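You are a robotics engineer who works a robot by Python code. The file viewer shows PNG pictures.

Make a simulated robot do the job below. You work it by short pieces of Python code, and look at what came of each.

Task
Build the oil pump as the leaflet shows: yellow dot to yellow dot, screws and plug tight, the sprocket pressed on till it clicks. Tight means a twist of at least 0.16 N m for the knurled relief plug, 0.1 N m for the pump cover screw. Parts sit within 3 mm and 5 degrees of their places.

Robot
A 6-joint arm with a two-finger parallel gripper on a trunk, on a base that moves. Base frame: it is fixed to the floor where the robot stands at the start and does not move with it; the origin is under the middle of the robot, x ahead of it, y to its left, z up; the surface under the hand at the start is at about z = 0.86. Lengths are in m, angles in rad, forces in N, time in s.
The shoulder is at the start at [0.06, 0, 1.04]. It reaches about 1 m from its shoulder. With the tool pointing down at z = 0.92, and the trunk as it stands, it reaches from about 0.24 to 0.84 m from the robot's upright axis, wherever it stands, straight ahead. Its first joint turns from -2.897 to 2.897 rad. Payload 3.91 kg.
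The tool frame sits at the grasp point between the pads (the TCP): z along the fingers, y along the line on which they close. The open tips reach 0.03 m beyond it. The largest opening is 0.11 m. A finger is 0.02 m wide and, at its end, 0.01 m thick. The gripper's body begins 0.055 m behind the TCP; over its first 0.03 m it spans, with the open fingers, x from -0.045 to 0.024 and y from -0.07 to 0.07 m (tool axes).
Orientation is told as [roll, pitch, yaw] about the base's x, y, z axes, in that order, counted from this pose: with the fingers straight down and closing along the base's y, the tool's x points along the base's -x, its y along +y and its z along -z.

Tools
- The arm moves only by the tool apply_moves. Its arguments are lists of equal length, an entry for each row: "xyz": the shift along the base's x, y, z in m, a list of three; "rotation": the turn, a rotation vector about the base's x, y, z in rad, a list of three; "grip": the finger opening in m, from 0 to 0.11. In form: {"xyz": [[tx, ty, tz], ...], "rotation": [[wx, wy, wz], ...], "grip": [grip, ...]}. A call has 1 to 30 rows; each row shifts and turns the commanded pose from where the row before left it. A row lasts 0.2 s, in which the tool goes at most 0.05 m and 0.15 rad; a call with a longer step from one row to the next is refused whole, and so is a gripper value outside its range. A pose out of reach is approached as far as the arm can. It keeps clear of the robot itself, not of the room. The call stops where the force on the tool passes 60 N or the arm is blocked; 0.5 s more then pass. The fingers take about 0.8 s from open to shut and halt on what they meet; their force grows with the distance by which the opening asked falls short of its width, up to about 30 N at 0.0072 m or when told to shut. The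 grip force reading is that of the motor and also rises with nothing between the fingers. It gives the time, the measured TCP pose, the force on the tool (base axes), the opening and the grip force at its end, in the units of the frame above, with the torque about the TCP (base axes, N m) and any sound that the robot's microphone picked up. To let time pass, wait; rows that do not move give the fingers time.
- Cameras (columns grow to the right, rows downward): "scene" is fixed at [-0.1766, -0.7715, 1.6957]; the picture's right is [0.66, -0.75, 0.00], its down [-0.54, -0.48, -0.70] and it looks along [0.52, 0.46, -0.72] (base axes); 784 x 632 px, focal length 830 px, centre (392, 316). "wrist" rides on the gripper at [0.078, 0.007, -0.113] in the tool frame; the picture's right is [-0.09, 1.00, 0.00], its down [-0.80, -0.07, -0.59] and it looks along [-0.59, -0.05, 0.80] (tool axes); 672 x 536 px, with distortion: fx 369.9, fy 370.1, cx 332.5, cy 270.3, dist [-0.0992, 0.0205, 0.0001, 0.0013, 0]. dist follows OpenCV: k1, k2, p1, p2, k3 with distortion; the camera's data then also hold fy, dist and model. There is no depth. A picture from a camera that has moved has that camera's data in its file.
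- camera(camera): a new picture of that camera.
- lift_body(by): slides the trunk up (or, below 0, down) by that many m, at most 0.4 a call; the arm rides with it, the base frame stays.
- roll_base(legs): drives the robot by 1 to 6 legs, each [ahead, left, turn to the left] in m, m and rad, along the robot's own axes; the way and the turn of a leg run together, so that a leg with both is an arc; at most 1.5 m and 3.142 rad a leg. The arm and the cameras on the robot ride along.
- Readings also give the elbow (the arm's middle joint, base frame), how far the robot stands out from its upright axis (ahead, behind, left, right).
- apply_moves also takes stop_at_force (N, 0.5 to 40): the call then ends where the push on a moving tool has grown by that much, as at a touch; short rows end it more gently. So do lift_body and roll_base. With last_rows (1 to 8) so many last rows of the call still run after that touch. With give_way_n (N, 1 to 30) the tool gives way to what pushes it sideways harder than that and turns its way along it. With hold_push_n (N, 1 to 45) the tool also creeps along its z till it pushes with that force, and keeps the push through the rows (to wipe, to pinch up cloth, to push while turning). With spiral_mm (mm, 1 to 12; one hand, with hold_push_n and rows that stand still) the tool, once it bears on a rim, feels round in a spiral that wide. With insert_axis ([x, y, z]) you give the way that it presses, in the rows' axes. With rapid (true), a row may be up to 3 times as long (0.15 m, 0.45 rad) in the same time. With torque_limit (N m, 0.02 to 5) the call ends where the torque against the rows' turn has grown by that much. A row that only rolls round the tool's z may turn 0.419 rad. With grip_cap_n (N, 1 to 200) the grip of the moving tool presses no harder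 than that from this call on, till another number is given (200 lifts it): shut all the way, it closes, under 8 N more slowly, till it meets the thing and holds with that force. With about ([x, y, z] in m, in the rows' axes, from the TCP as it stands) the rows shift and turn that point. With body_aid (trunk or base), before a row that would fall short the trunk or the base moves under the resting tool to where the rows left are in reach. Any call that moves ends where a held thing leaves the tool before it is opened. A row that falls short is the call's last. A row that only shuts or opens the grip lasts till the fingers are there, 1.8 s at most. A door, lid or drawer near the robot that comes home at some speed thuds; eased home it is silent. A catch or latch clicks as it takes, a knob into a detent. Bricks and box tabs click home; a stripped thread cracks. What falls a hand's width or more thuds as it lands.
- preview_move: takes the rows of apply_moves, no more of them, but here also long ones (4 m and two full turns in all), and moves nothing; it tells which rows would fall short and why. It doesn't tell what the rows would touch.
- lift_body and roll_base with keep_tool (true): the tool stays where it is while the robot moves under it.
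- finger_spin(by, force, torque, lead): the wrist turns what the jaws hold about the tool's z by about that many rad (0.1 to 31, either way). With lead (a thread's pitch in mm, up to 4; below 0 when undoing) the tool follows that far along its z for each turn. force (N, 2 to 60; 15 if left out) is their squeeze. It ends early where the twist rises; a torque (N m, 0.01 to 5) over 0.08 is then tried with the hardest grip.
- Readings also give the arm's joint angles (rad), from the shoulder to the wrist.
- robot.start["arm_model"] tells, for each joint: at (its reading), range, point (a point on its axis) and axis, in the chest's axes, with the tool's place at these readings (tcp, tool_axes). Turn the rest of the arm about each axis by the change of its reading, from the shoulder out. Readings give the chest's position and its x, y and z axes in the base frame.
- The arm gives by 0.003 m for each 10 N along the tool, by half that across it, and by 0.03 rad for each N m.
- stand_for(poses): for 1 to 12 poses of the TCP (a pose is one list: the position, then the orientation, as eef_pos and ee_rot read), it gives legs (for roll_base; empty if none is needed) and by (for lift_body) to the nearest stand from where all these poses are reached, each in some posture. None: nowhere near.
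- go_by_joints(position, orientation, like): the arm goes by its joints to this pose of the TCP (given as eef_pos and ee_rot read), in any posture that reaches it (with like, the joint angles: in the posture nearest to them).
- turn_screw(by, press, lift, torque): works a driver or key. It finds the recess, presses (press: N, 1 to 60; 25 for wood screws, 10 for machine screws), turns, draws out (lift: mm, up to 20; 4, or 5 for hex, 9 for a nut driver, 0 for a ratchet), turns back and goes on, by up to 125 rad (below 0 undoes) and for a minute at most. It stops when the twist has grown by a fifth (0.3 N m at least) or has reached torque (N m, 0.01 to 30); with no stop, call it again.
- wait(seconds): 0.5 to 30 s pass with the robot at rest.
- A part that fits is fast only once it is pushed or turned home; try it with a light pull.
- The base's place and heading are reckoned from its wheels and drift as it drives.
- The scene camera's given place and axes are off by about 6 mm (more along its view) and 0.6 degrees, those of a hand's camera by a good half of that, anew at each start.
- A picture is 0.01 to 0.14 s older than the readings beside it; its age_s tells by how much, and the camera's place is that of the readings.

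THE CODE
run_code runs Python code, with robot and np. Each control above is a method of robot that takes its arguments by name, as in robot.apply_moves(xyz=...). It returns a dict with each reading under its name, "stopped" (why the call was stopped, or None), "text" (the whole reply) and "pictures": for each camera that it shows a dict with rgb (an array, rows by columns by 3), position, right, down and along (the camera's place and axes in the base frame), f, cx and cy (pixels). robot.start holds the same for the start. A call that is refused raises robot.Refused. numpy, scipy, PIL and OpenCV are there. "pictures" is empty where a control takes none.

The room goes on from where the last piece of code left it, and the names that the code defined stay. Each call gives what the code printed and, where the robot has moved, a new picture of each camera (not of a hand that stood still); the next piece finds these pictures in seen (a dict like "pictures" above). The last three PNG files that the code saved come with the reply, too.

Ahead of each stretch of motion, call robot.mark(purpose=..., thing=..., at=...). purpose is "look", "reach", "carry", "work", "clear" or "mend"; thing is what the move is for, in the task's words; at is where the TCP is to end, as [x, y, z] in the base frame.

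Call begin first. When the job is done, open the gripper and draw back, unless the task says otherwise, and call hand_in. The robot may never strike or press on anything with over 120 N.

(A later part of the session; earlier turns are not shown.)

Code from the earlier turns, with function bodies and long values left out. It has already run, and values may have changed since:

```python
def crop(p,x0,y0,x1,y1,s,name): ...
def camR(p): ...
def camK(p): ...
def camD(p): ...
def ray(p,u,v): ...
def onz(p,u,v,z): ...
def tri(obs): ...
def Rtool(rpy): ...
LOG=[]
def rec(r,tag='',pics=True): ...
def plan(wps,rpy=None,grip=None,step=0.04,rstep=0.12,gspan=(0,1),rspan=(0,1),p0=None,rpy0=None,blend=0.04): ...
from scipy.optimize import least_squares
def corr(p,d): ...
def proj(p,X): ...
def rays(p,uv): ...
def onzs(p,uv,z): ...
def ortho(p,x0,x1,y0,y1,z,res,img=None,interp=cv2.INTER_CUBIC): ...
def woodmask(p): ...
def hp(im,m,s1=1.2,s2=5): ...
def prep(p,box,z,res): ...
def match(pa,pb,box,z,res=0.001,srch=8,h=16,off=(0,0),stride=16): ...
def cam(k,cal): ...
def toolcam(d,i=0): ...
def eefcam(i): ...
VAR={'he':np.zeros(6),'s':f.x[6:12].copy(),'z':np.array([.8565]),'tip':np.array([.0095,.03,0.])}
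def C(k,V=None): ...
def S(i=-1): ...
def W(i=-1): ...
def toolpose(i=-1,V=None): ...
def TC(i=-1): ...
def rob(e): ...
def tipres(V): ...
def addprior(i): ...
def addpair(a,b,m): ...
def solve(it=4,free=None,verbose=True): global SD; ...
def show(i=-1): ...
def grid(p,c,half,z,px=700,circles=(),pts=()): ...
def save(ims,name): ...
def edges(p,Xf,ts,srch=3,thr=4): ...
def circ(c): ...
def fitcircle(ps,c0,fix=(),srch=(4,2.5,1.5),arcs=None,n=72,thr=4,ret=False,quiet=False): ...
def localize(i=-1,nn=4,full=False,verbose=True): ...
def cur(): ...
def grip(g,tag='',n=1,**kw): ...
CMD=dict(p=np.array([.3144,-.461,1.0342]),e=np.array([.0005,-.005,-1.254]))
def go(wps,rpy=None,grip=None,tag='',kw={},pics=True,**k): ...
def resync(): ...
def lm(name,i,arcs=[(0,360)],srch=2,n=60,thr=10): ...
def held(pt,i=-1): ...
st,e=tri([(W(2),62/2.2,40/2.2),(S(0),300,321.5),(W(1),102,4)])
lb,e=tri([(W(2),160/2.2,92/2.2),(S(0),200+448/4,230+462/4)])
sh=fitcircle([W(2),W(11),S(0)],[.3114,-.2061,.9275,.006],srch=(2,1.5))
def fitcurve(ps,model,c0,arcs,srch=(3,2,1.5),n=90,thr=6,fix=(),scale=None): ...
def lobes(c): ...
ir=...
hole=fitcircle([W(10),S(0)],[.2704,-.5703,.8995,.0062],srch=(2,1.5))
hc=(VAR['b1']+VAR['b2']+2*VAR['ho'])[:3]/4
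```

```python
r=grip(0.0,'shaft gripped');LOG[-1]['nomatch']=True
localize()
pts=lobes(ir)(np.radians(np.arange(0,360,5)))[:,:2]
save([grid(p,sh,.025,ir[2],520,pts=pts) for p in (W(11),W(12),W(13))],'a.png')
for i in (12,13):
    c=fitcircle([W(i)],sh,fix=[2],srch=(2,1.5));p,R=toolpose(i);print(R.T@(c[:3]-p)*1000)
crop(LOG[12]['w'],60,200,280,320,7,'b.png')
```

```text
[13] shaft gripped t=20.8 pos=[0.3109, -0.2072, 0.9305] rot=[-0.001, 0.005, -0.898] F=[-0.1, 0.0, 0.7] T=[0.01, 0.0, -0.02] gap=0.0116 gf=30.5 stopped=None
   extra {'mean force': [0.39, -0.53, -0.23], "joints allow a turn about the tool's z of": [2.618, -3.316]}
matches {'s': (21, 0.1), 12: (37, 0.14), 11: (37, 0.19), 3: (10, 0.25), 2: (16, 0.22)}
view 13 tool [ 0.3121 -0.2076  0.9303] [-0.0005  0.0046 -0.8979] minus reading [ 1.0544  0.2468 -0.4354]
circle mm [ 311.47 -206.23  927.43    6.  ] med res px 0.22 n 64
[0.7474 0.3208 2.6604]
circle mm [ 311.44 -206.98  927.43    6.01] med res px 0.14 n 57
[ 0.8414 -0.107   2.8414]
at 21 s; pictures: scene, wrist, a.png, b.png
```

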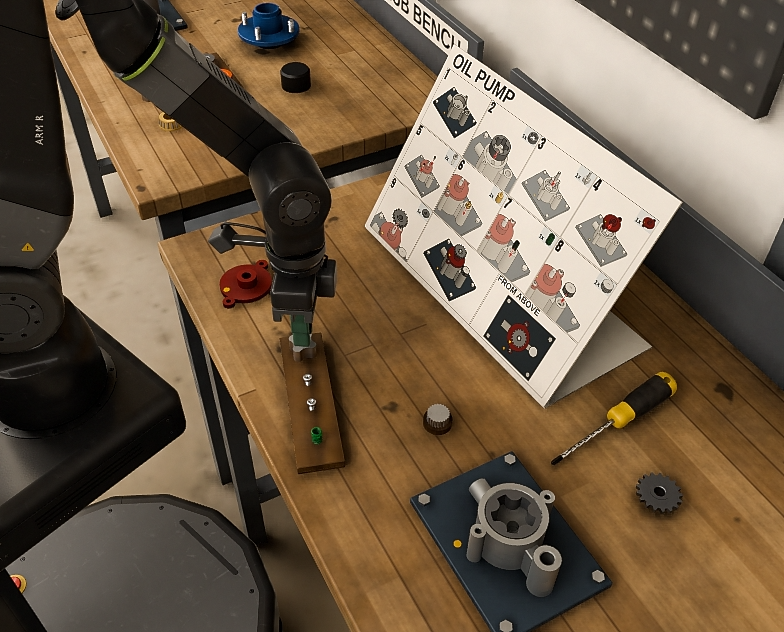

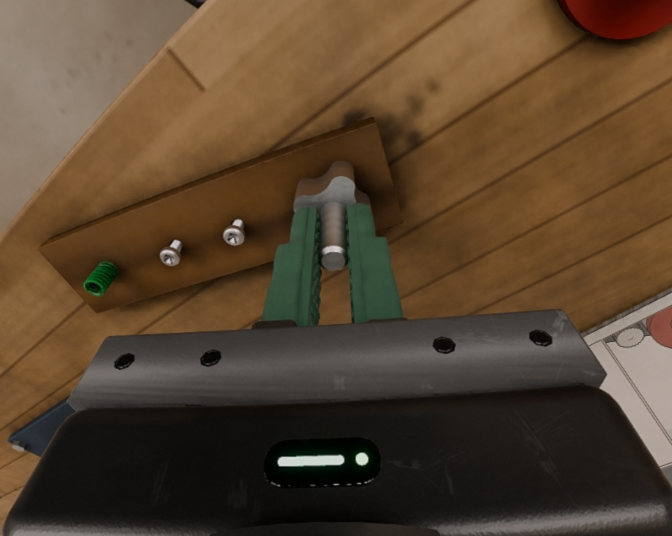

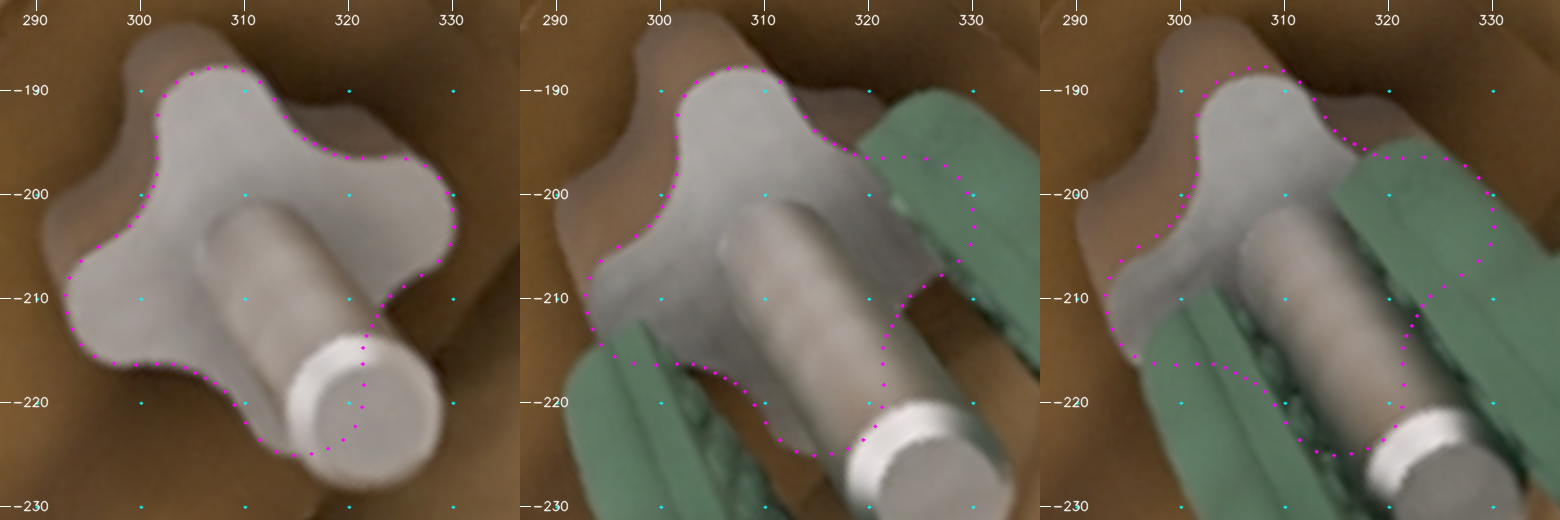

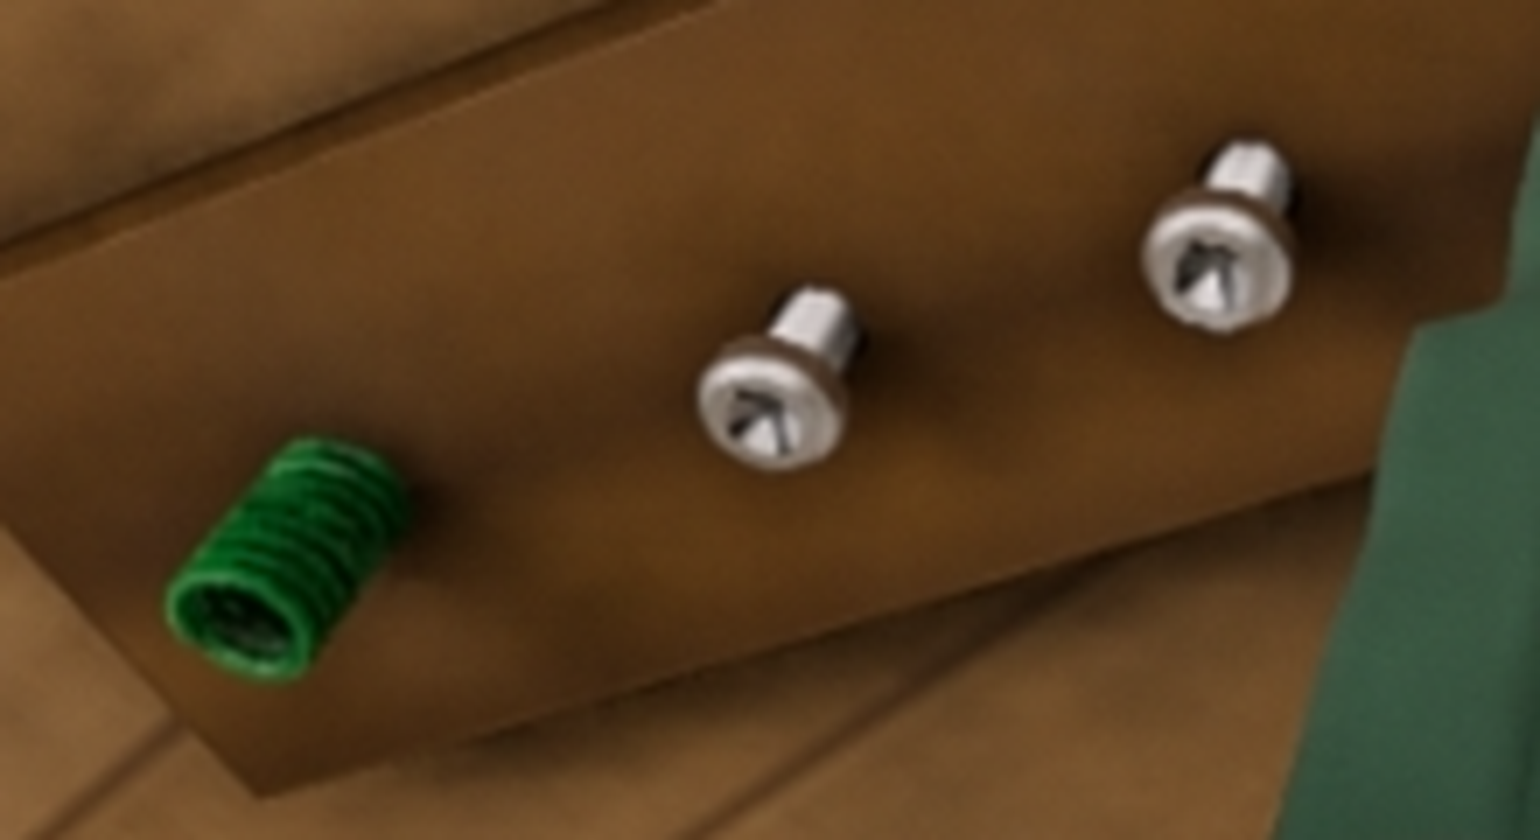

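```python
robot.mark(purpose='carry',thing='inner rotor',at=[0.271,-0.571,0.960])
c=CMD['p']
r=go([[c[0],c[1],1.03],[.2715,-.5705,1.04],[.2715,-.5705,.987]],[0,0,-.765],None,'inner rotor over housing',rspan=(.2,.8),step=.04,blend=.055)
def locpump(names=dict(b1=[(20,300)]),full=False):
    localize(verbose=False)
    for n_,a in names.items(): lm(n_,-1,a)
    if full: solve(4)
    else: solve(5,free=[len(LOG)-1])
    return show()
locpump({},True)
crop(LOG[-1]['w'],230,120,440,330,5,'a.png')
crop(LOG[-1]['s'],460,440,580,580,7,'b.png')
```

```text
[14] inner rotor over housing t=24.5 pos=[0.2711, -0.5719, 0.9871] rot=[0.002, 0.002, -0.768] F=[0.4, 0.9, -1.7] T=[0.0, -0.03, -0.02] gap=0.0116 gf=30.2 stopped=None
   extra {"joints allow a turn about the tool's z of": [3.316, -2.618]}
view 14 tool [ 0.2697 -0.5716  0.9871] [ 0.0023  0.0011 -0.7669] minus reading [-0.8382  0.2303  0.2194]
he [-0.0009 -0.0029 -0.0051 -0.0083  0.0002 -0.0013] sd [0.0002 0.0006 0.0009 0.0004 0.0005 0.0006] z [0.8586] [0.0011] tip [0.0096 0.0303 0.0007] s [ 0.0064 -0.0016  0.0156  0.0032  0.0083 -0.0115]
view 14 tool [ 0.2701 -0.5717  0.9871] [ 0.0024  0.0013 -0.7668] minus reading [-0.4483  0.1855  0.2148]
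at 25 s; pictures: scene, wrist, a.png, b.png
```

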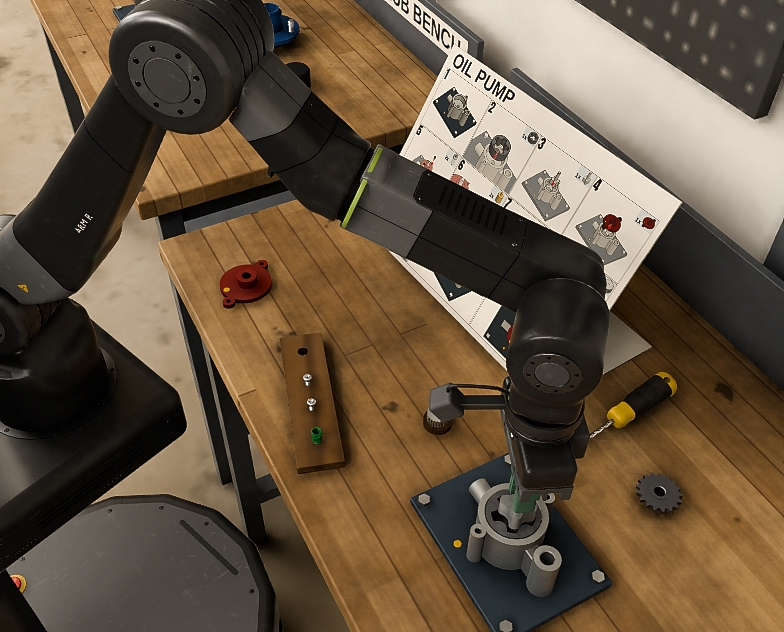

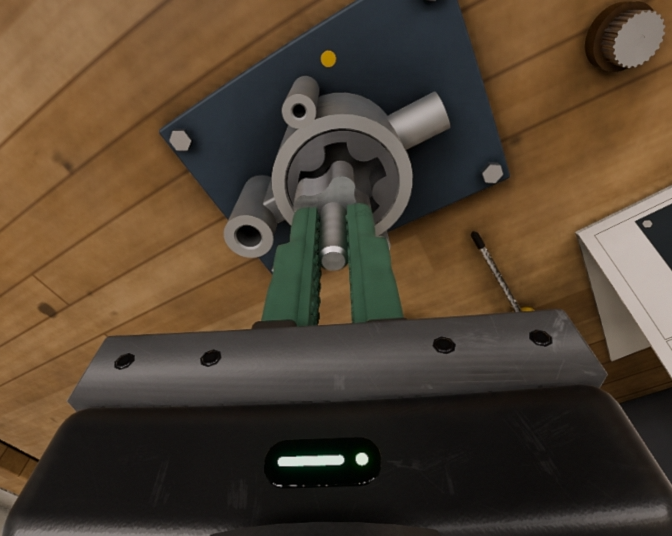

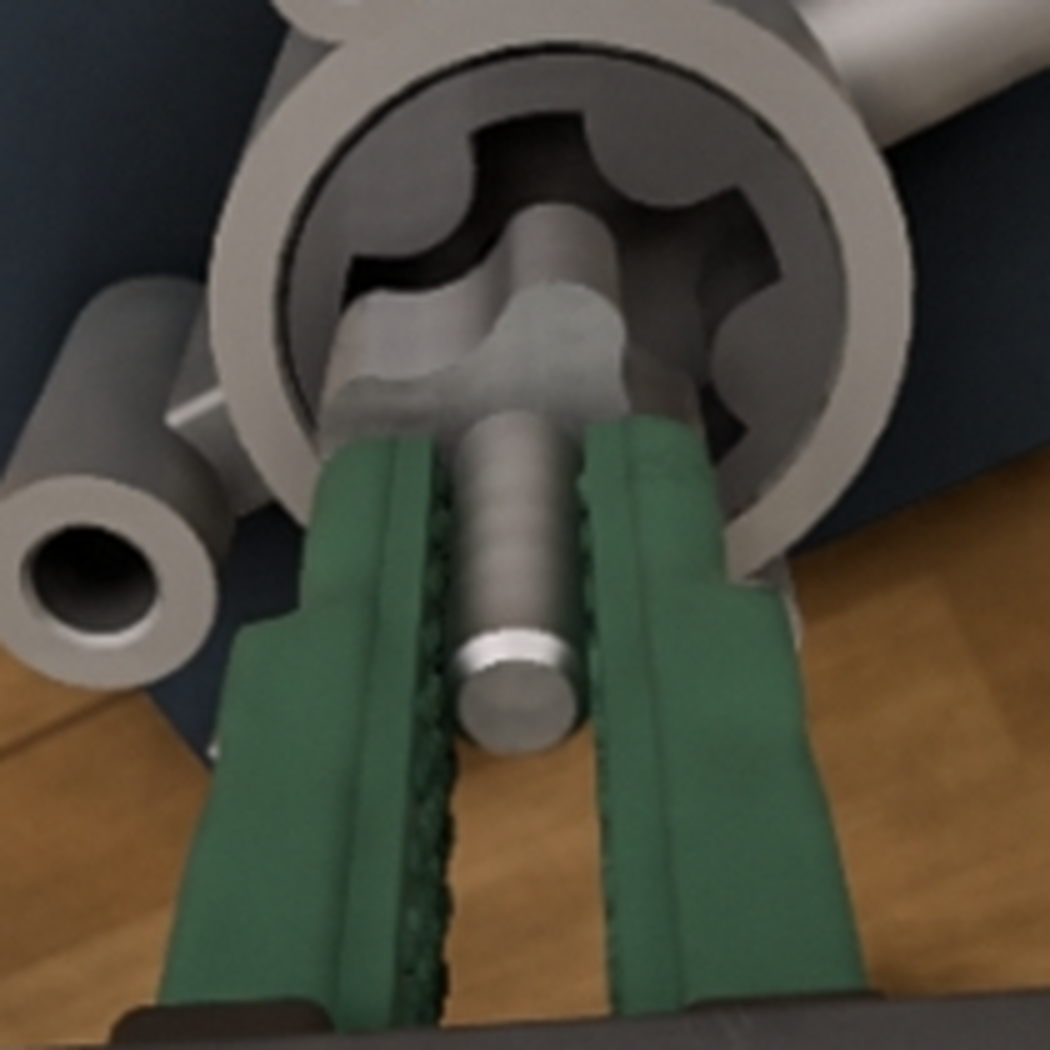

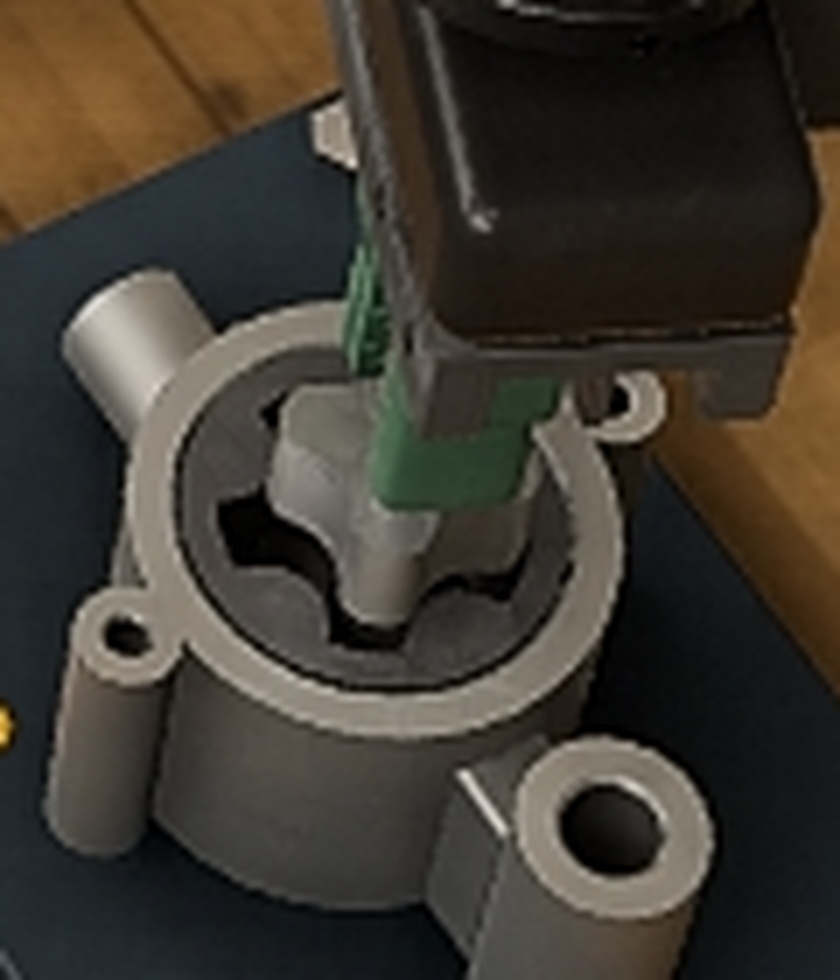

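```python
lm('b1',-1,[(20,300)]);lm('ho',-1,[(0,140),(180,260)]);lm('rel',-1);solve(4);show()
def upd():
    global hc,ax
    hc=(VAR['b1']+VAR['b2']+2*VAR['ho'])[:3]/4;ax=hc+[-.0012,-.0032,0]
    print('hc',hc*1000,'ax',ax*1000,'b1',VAR['b1']*1000,'b2',VAR['b2']*1000,'rel',VAR['rel']*1000)
upd()
p,R=toolpose()
c=ir.copy();c[:3]=held([.0008,0,.0595]);c[3]=np.radians(25)
irb=fitcurve([W(14),S(14)],lobes,c,[[(105,205)],[(135,290)]],fix=[4,5,6,7],srch=(2,1.5))
print(np.degrees(irb[3]),R.T@(irb[:3]-p)*1000,(irb[:3]-ax)*1000)
pts=lobes(irb)(np.radians(np.arange(0,360,5)))[:,:2]
save([grid(W(14),ax,.03,irb[2],520,pts=pts),grid(S(14),ax,.03,irb[2],520,pts=pts),grid(W(10),ax,.03,hc[2]-.0003,520,pts=pts-irb[:2]+ax[:2])],'a.png')
```

```text
he [-0.0009 -0.0029 -0.0051 -0.0084  0.0001 -0.0013] sd [0.0002 0.0006 0.0009 0.0004 0.0005 0.0006] z [0.8586] [0.0011] tip [0.0096 0.0303 0.0007] s [ 0.0065 -0.0017  0.0156  0.0031  0.0083 -0.0114]
view 14 tool [ 0.2701 -0.5716  0.9871] [ 0.0024  0.0008 -0.7669] minus reading [-0.4873  0.2475  0.185 ]
hc [ 271.7784 -566.4803  920.5908] ax [ 270.5784 -569.6803  920.5908] b1 [ 230.9002 -551.3938  920.5584    8.0884] b2 [ 312.614  -581.4753  920.6535    8.1177] rel [ 254.5265 -621.6649  918.2734   14.2124]
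fit [ 269.51 -570.79  928.36  432.81   15.69    3.73    0.12   -0.35] res 0.12 n 63
24.798146080658224 [ 0.939   0.057  58.6954] [-1.0662 -1.1048  7.7677]
at 25 s; pictures: a.png
```

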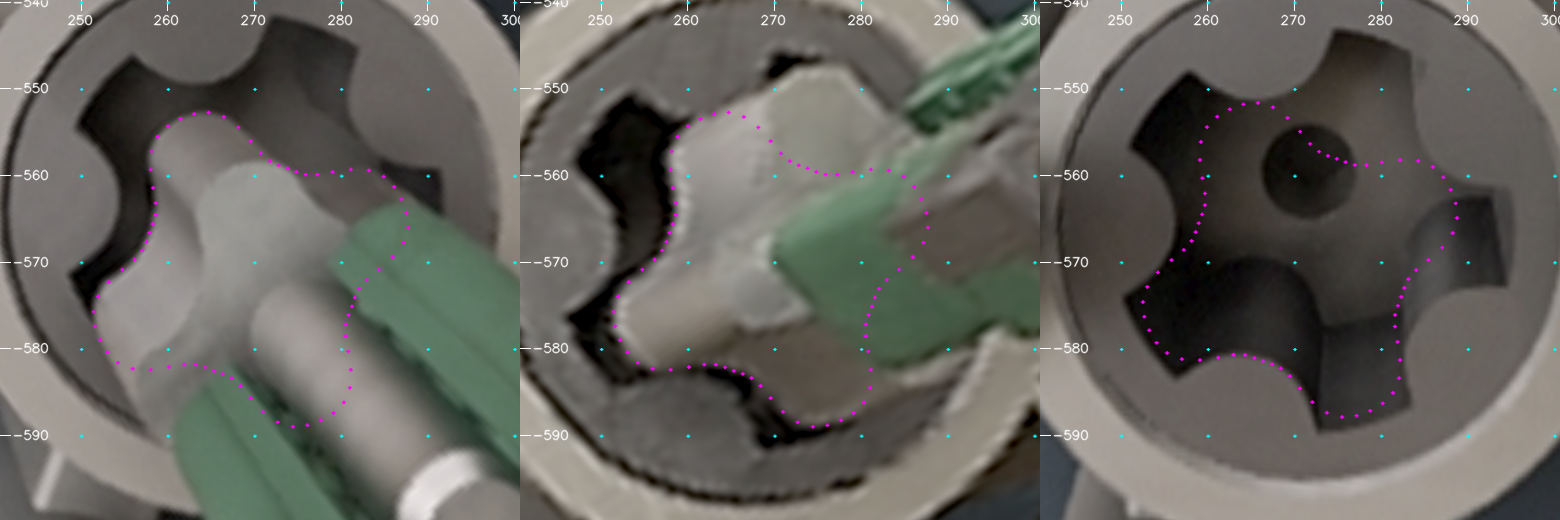

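```python
irt=R.T@(irb[:3]-p)
LMK=dict(b1=[(20,300)],ho=[(20,140),(180,250)],rel=[(90,330)])
r=go([CMD['p']+[.0008,.0010,-.0066]],None,None,'inner at mesh',step=.004)
locpump(LMK);print((held(irt)-ax)*1000,CMD)
```

```text
[15] inner at mesh t=25.4 pos=[0.2702, -0.5703, 0.9799] rot=[0.002, 0.002, -0.768] F=[-0.5, -0.2, -1.4] T=[0.0, -0.01, 0.0] gap=0.0116 gf=30.1 stopped=None
   extra {"joints allow a turn about the tool's z of": [3.316, -2.618]}
view 15 tool [ 0.2706 -0.5705  0.9801] [ 0.0027  0.0007 -0.7668] minus reading [ 0.0349 -0.1985 -0.0742]
view 15 tool [ 0.2707 -0.5704  0.9801] [ 0.0022  0.0008 -0.7671] minus reading [ 0.154  -0.1017 -0.0979]
[-0.4679  0.1209  0.7981] {'p': array([ 0.2723, -0.5695,  0.9804]), 'e': array([ 0.   ,  0.   , -0.765])}
at 25 s; pictures: scene, wrist
```

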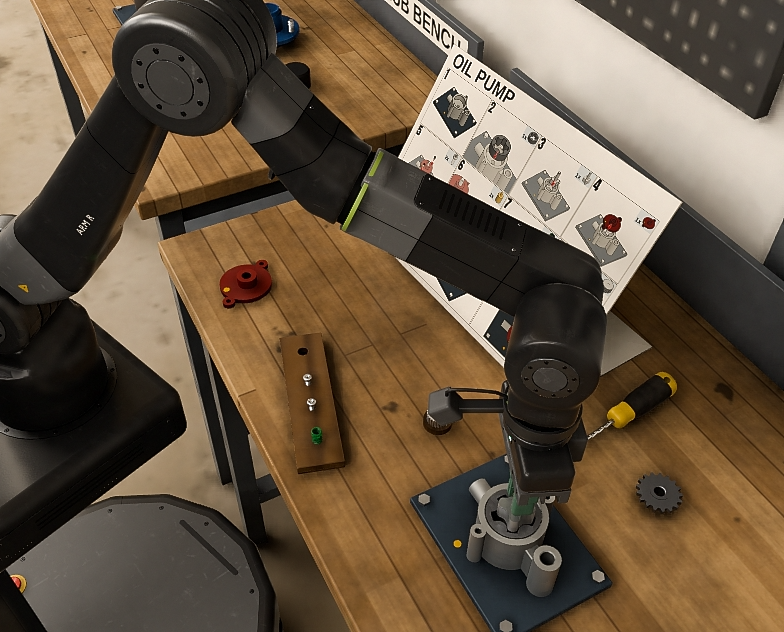

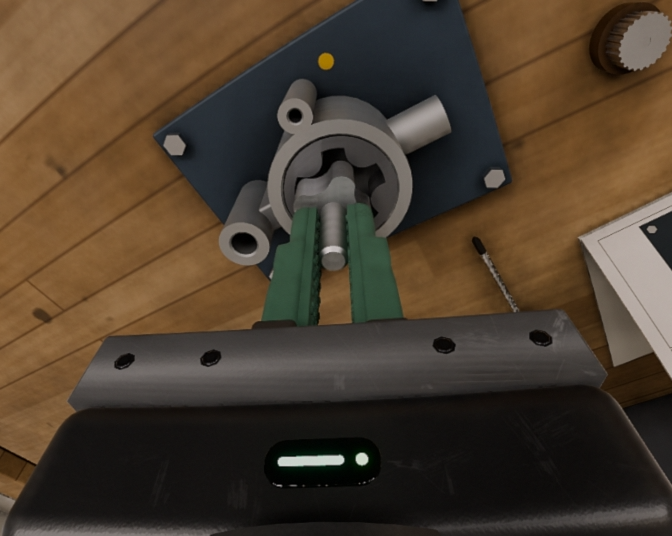

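```python
a=CMD['p']+[.0004,0,-.0004];b=a+[0,0,-.0212]
r=go([a,b],None,None,'inner in',step=.003,blend=.0005,kw=dict(stop_at_force=7))
locpump(LMK);print((held(irt)-ax)*1000,CMD)
```

```text
[16] inner in t=27.6 pos=[0.2714, -0.5706, 0.9585] rot=[0.004, 0.002, -0.768] F=[0.7, 1.4, 0.4] T=[0.02, 0.0, 0.0] gap=0.0116 gf=30.5 stopped=None
   extra {"joints allow a turn about the tool's z of": [3.316, -2.618]}
view 16 tool [ 0.2708 -0.5709  0.9594] [ 0.0038  0.0011 -0.7671] minus reading [-0.4774 -0.5781  0.4185]
view 16 tool [ 0.2708 -0.5709  0.9594] [ 0.0037  0.0006 -0.7671] minus reading [-0.4972 -0.5132  0.4094]
[ -0.2908  -0.3158 -19.9236] {'p': array([ 0.2727, -0.5695,  0.9588]), 'e': array([ 0.   ,  0.   , -0.765])}
at 28 s; pictures: scene, wrist
```

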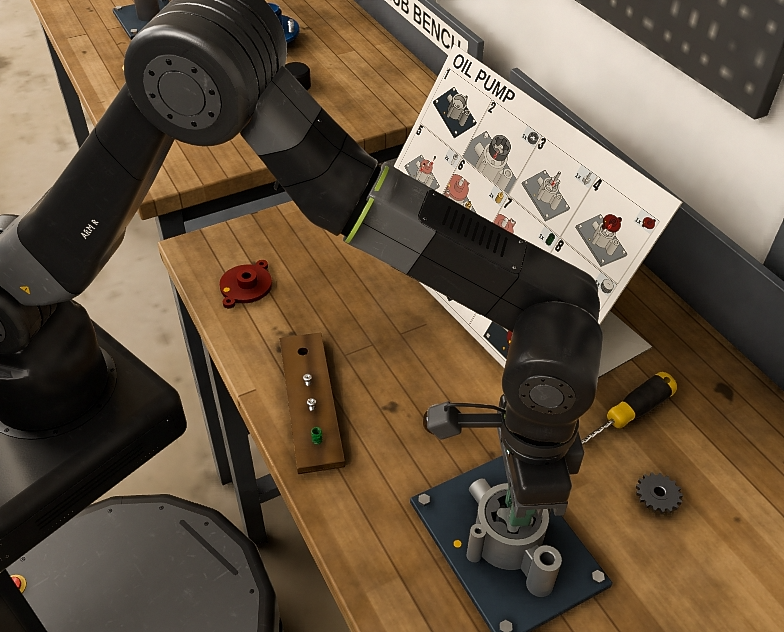

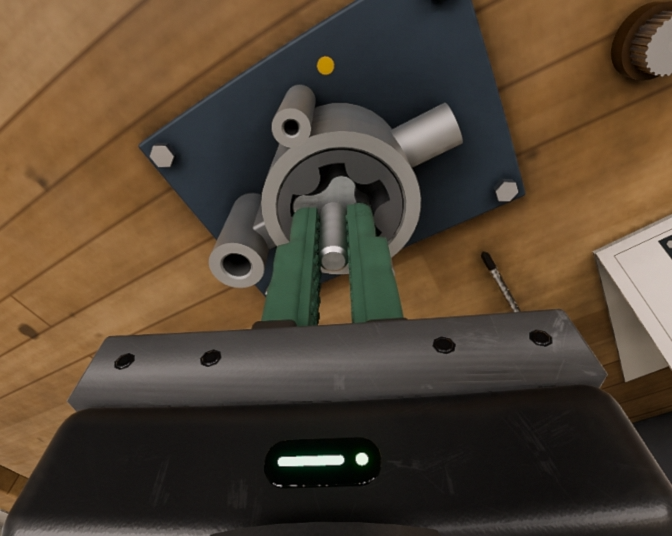

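```python
robot.mark(purpose='clear',thing='inner rotor',at=[0.271,-0.571,0.959])
r=grip(0.028,'inner released');LOG[-1]['nomatch']=True
hub,e=tri([(S(0),246.5,275.8),(W(0),261.5,12.7)]);print(hub,e)
ear2,e=tri([(S(0),261.7,263.5),(W(0),287.5,60),(W(1),400.5,36.5)]);print(ear2,e)
hub=fitcircle([S(0),W(0)],np.r_[hub,.014],srch=(3,2,1.5))
ear1=onz(S(0),229,301.5,ear2[2]);print(ear1)
save([grid(p,hub,.06,ear2[2],520) for p in (S(0),W(0),W(1))],'a.png')
```

```text
[17] inner released t=28.3 pos=[0.2696, -0.5707, 0.9589] rot=[0.004, 0.002, -0.768] F=[-0.7, 0.3, 0.2] T=[0.02, -0.03, 0.0] gap=0.0287 gf=0.0 stopped=None
   extra {'mean force': [0.78, 0.31, 0.58], "joints allow a turn about the tool's z of": [3.316, -2.618]}
[ 0.3532 -0.0483  0.8789] [array([-0.1329,  0.034 ]), array([-0.0833,  0.2285])]
[ 0.3944 -0.0331  0.8657] [array([-0.0124,  0.0572]), array([-0.1994,  0.1883]), array([ 0.2801, -0.2123])]
circle mm [353.72 -48.29 879.45  13.99] med res px 0.10 n 121
[ 0.3103 -0.0583  0.8657]
at 28 s; pictures: scene, wrist, a.png
```

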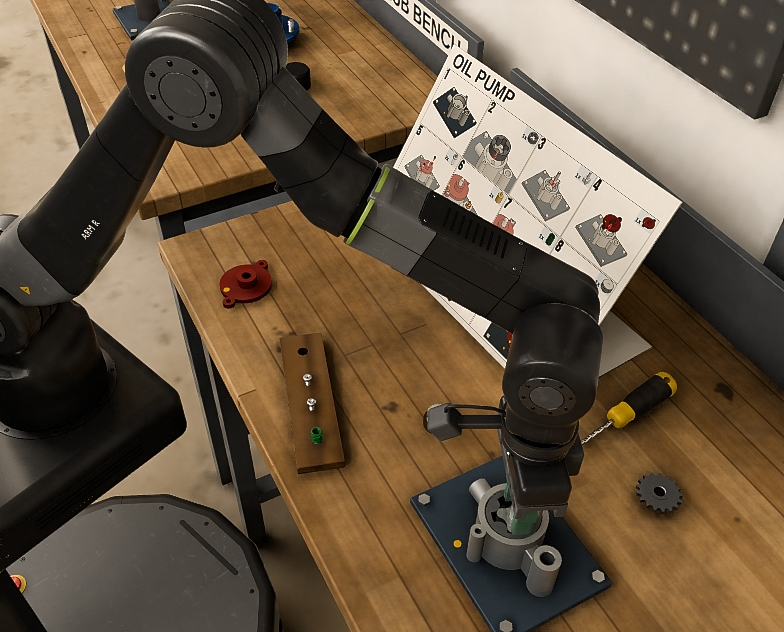

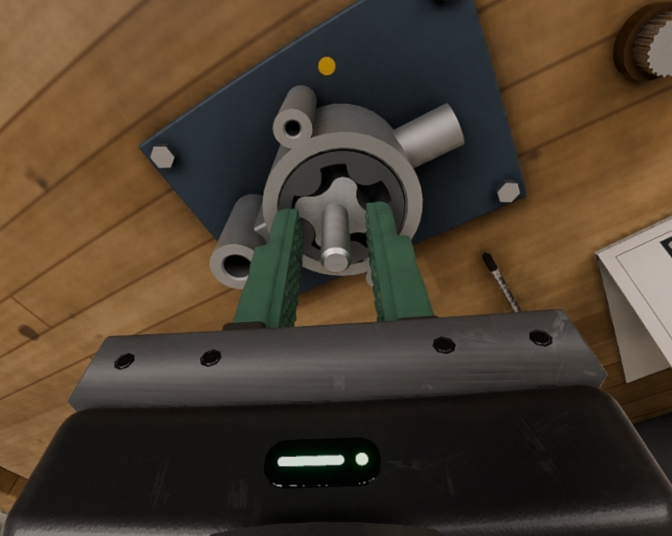

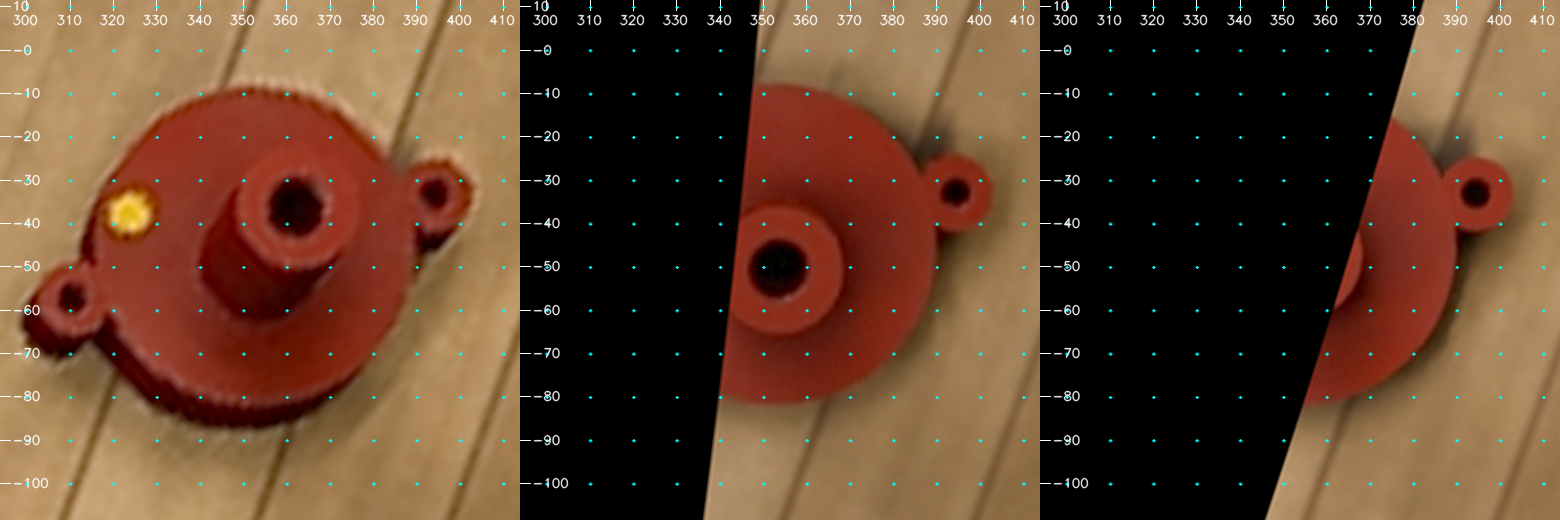

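```python
robot.mark(purpose='reach',thing='pump cover',at=[0.3537,-0.0483,0.898])
c=CMD['p']
r=go([[c[0],c[1],1.04],[.354,-.11,1.02],[.3542,-.0478,.945]],[0,0,-1.29],0.046,'above cover',rspan=(.15,.9),gspan=(.2,.8),step=.049,blend=.05)
localize(full=True)
hub=fitcircle([S(0),W(0),W()],hub,srch=(3,2,1.5))
e2=fitcircle([S(0),W(0),W(1),W()],np.r_[ear2,.0085],srch=(2,1.5),arcs=[[(-110,140)]]*4)
e1=fitcircle([W()],[.3105,-.0572,e2[2],.0085],srch=(2,1.5),arcs=[[(70,320)]],fix=[2])
print(np.degrees(np.arctan2(*(e2-e1)[[1,0]])),np.linalg.norm((e2-e1)[:2]))
save([grid(W(),hub,.06,e2[2],700,[x[[0,1,3]] for x in (e1,e2)])],'a.png')
```

```text
[18] above cover t=32.3 pos=[0.3521, -0.0489, 0.9452] rot=[0.002, 0.0, -1.294] F=[0.8, 0.7, -0.2] T=[0.0, 0.05, -0.02] gap=0.0457 gf=0.1 stopped=None
   extra {"joints allow a turn about the tool's z of": [1.571, -4.363]}
he [-0.0009 -0.0029 -0.0055 -0.0084  0.0002 -0.0017] sd [0.0001 0.0006 0.0009 0.0004 0.0004 0.0005] z [0.859] [0.001] tip [0.0096 0.0304 0.0008] s [ 0.0064 -0.0018  0.0158  0.0032  0.0081 -0.0117]
matches {'s': (34, 0.04), 2: (26, 0.08), 3: (13, 0.09), 11: (9, 0.1)}
view 18 tool [ 0.3519 -0.0483  0.9451] [ 0.0023 -0.0004 -1.2929] minus reading [ 0.2669 -0.0075  0.0264]
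circle mm [353.37 -48.3  880.    14.01] med res px 0.12 n 193
circle mm [394.15 -32.98 865.91   8.53] med res px 0.12 n 194
circle mm [310.59 -56.86 865.91   8.48] med res px 0.03 n 47
15.945723826409727 0.0868994336302626
at 32 s; pictures: scene, wrist, a.png
```

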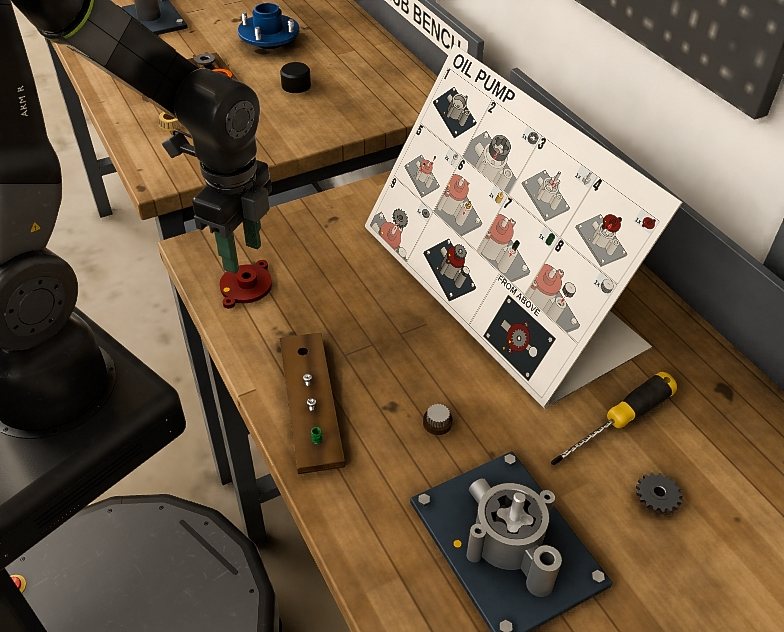

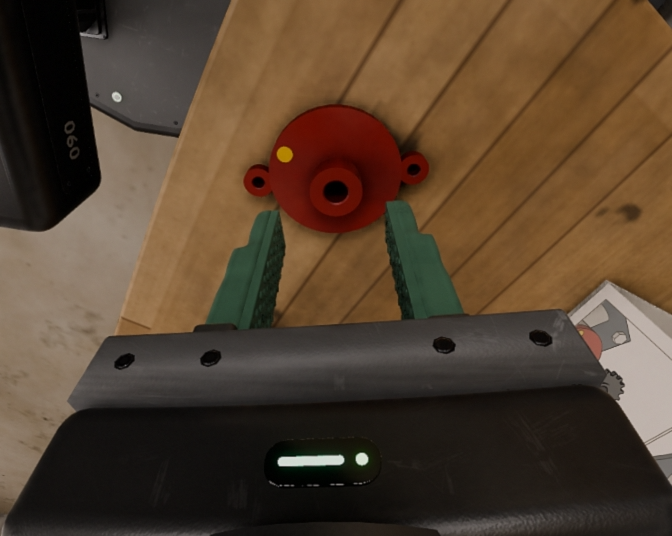

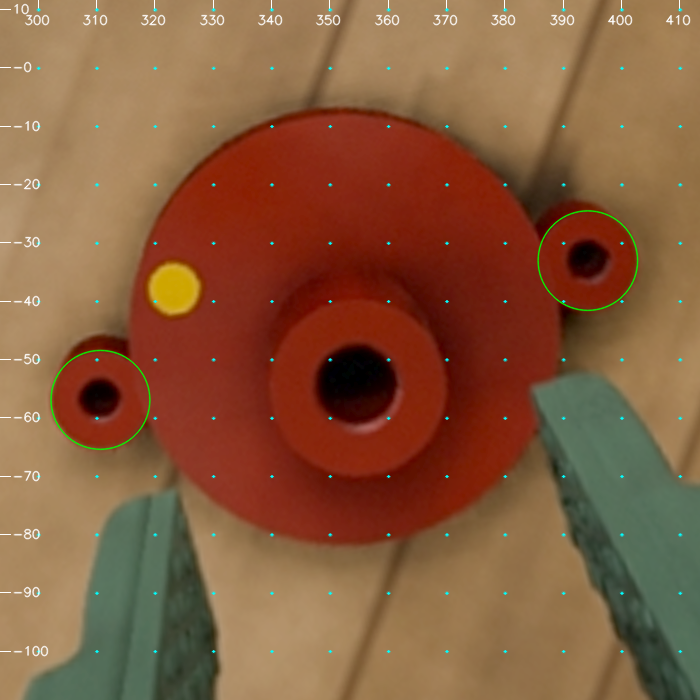

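```python
CMD['p']=CMD['p']+[-.0014,-.0006,0]
r=go([[hub[0]+.0004,hub[1],.8985]],None,0.040,'at cover',step=.025)
localize()
r=grip(0.015,'cover gripped');LOG[-1]['nomatch']=True
localize()
p,R=toolpose()
e1g=fitcircle([W()],e1,srch=(3,1.5),arcs=[[(60,250)]],fix=[2,3]);e2g=fitcircle([W()],e2,srch=(3,1.5),arcs=[[(-50,140)]],fix=[2,3]);hg=fitcircle([W()],hub,srch=(3,1.5),fix=[2,3])
print([R.T@(x[:3]-p)*1000 for x in (e1g,e2g,hg)])
save([grid(W(),hub,.06,e2[2],700,[x[[0,1,3]] for x in (e1g,e2g)]),grid(W(),hub,.03,hub[2],700,[hg[[0,1,3]]])],'a.png')
```

```text
[19] at cover t=33.6 pos=[0.3549, -0.0481, 0.899] rot=[0.0, 0.0, -1.294] F=[-0.1, 0.5, 0.0] T=[0.01, -0.01, 0.04] gap=0.0425 gf=0.1 stopped=None
   extra {"joints allow a turn about the tool's z of": [1.571, -4.363]}
matches {'s': (25, 0.1), 18: (29, 0.17), 3: (10, 0.23), 2: (15, 0.2)}
view 19 tool [ 0.3538 -0.0479  0.899 ] [ 0.0001 -0.001  -1.293 ] minus reading [-0.0791 -0.683  -0.2495]
[20] cover gripped t=34.2 pos=[0.3532, -0.0481, 0.8987] rot=[0.0, 0.0, -1.294] F=[-0.3, -0.4, 0.8] T=[0.05, -0.04, -0.04] gap=0.0273 gf=30.4 stopped=None
   extra {'mean force': [0.08, -0.13, 0.32], "joints allow a turn about the tool's z of": [1.571, -4.363]}
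matches {'s': (25, 0.07), 19: (30, 0.14), 18: (30, 0.18), 3: (11, 0.23), 2: (16, 0.19)}
view 20 tool [ 0.3532 -0.048   0.8988] [ 0.0006 -0.0012 -1.2934] minus reading [ 0.3812  0.2452 -0.153 ]
circle mm [310.53 -56.63 865.91   8.48] med res px 0.08 n 36
circle mm [394.1  -32.84 865.91   8.53] med res px 0.10 n 36
circle mm [353.28 -48.1  880.    14.01] med res px 0.19 n 36
[array([  3.4328, -43.3868,  32.8422]), array([ 3.4267, 43.5087, 32.8971]), array([-0.0872,  0.0707, 18.7831])]
at 34 s; pictures: scene, wrist, a.png
```

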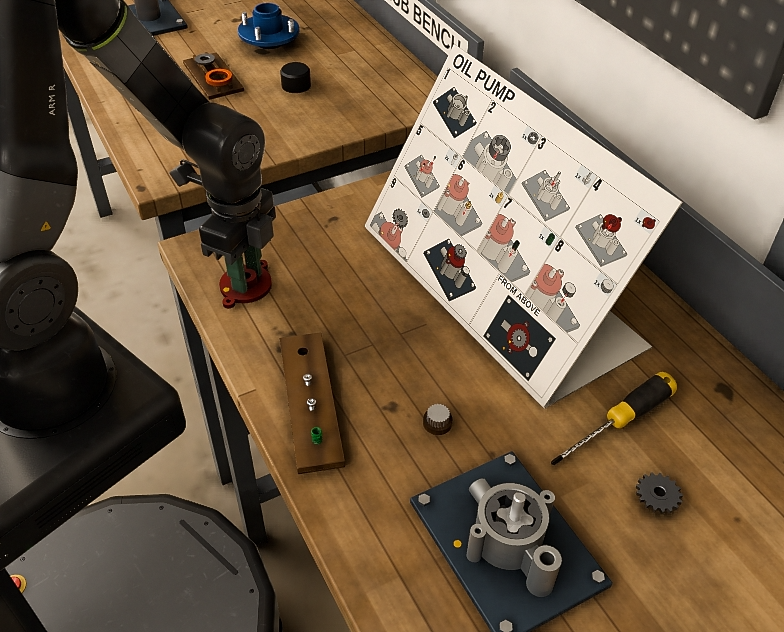

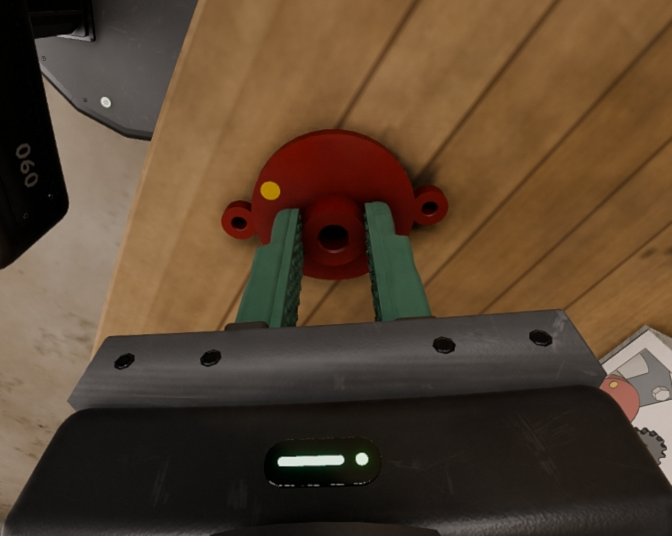

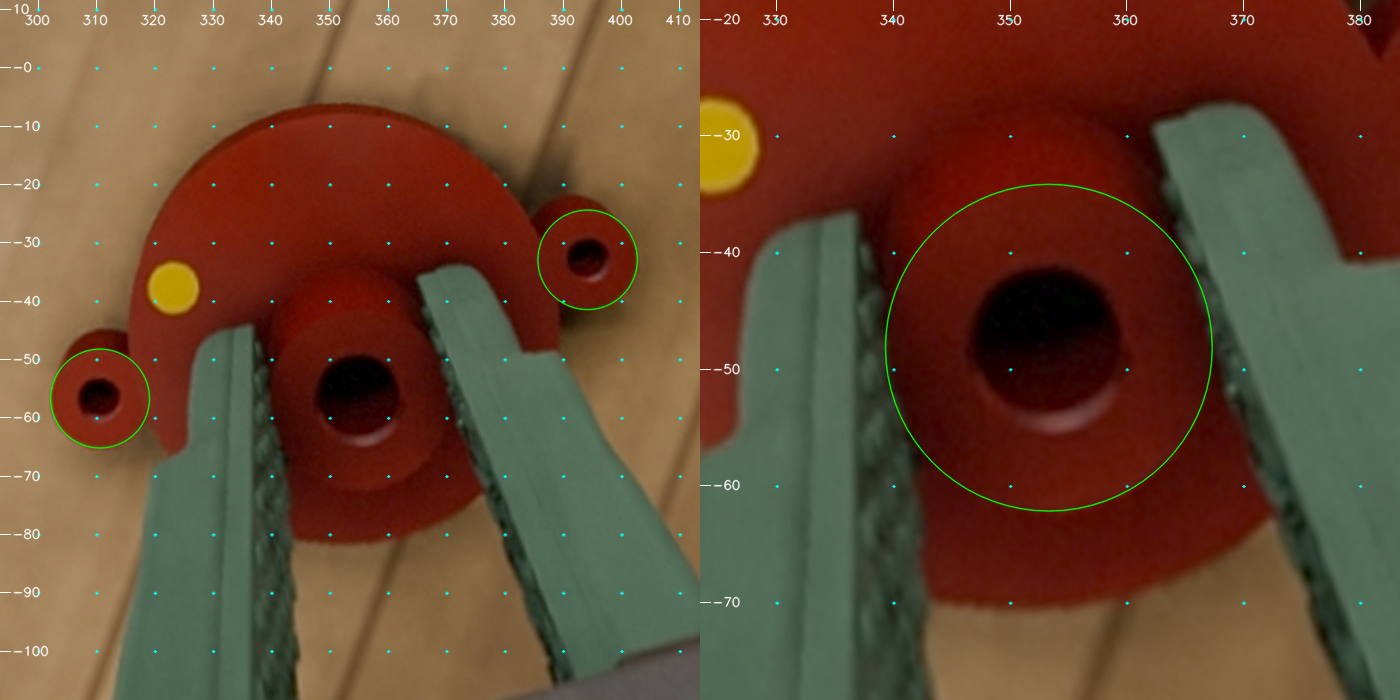

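```python
cvt=[R.T@(x[:3]-p) for x in (e1g,e2g,hg)]
upd()
yawP=np.arctan2(*(VAR['b2']-VAR['b1'])[[1,0]])-np.pi/2;print(yawP)
robot.mark(purpose='carry',thing='pump cover',at=[ax[0],ax[1],0.960])
c=CMD['p']
r=go([[c[0],c[1],1.0],[ax[0]+.003,ax[1]+.015,1.05],[ax[0],ax[1],1.006]],[0,0,yawP],None,'cover over shaft',rspan=(.15,.85),step=.045,blend=.05)
locpump({})
save([grid(W(),ax,.06,hc[2],700,[VAR[x][[0,1,3]] for x in ('b1','b2','ho')]),grid(S(),ax,.06,hc[2],700,[VAR[x][[0,1,3]] for x in ('b1','b2','ho')])],'a.png')
```

```text
hc [ 271.7569 -566.1991  920.9109] ax [ 270.5569 -569.3991  920.9109] b1 [ 230.8904 -551.1405  920.8792    8.0809] b2 [ 312.5787 -581.1724  920.986     8.1145] rel [ 254.5615 -621.3542  918.5714   14.1973]
-1.9230995994286078
[21] cover over shaft t=38.4 pos=[0.2726, -0.5691, 1.007] rot=[-0.002, 0.0, -1.92] F=[0.4, 0.6, -1.2] T=[-0.04, 0.01, -0.02] gap=0.0273 gf=30.1 stopped=None
   extra {"joints allow a turn about the tool's z of": [2.094, -3.84]}
view 21 tool [ 0.2728 -0.5696  1.0071] [-0.0013  0.0005 -1.9197] minus reading [-0.3757 -0.6243  0.1391]
view 21 tool [ 0.2728 -0.5696  1.0071] [-0.0013  0.0005 -1.9197] minus reading [-0.3768 -0.6295  0.1385]
at 38 s; pictures: scene, wrist, a.png
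```

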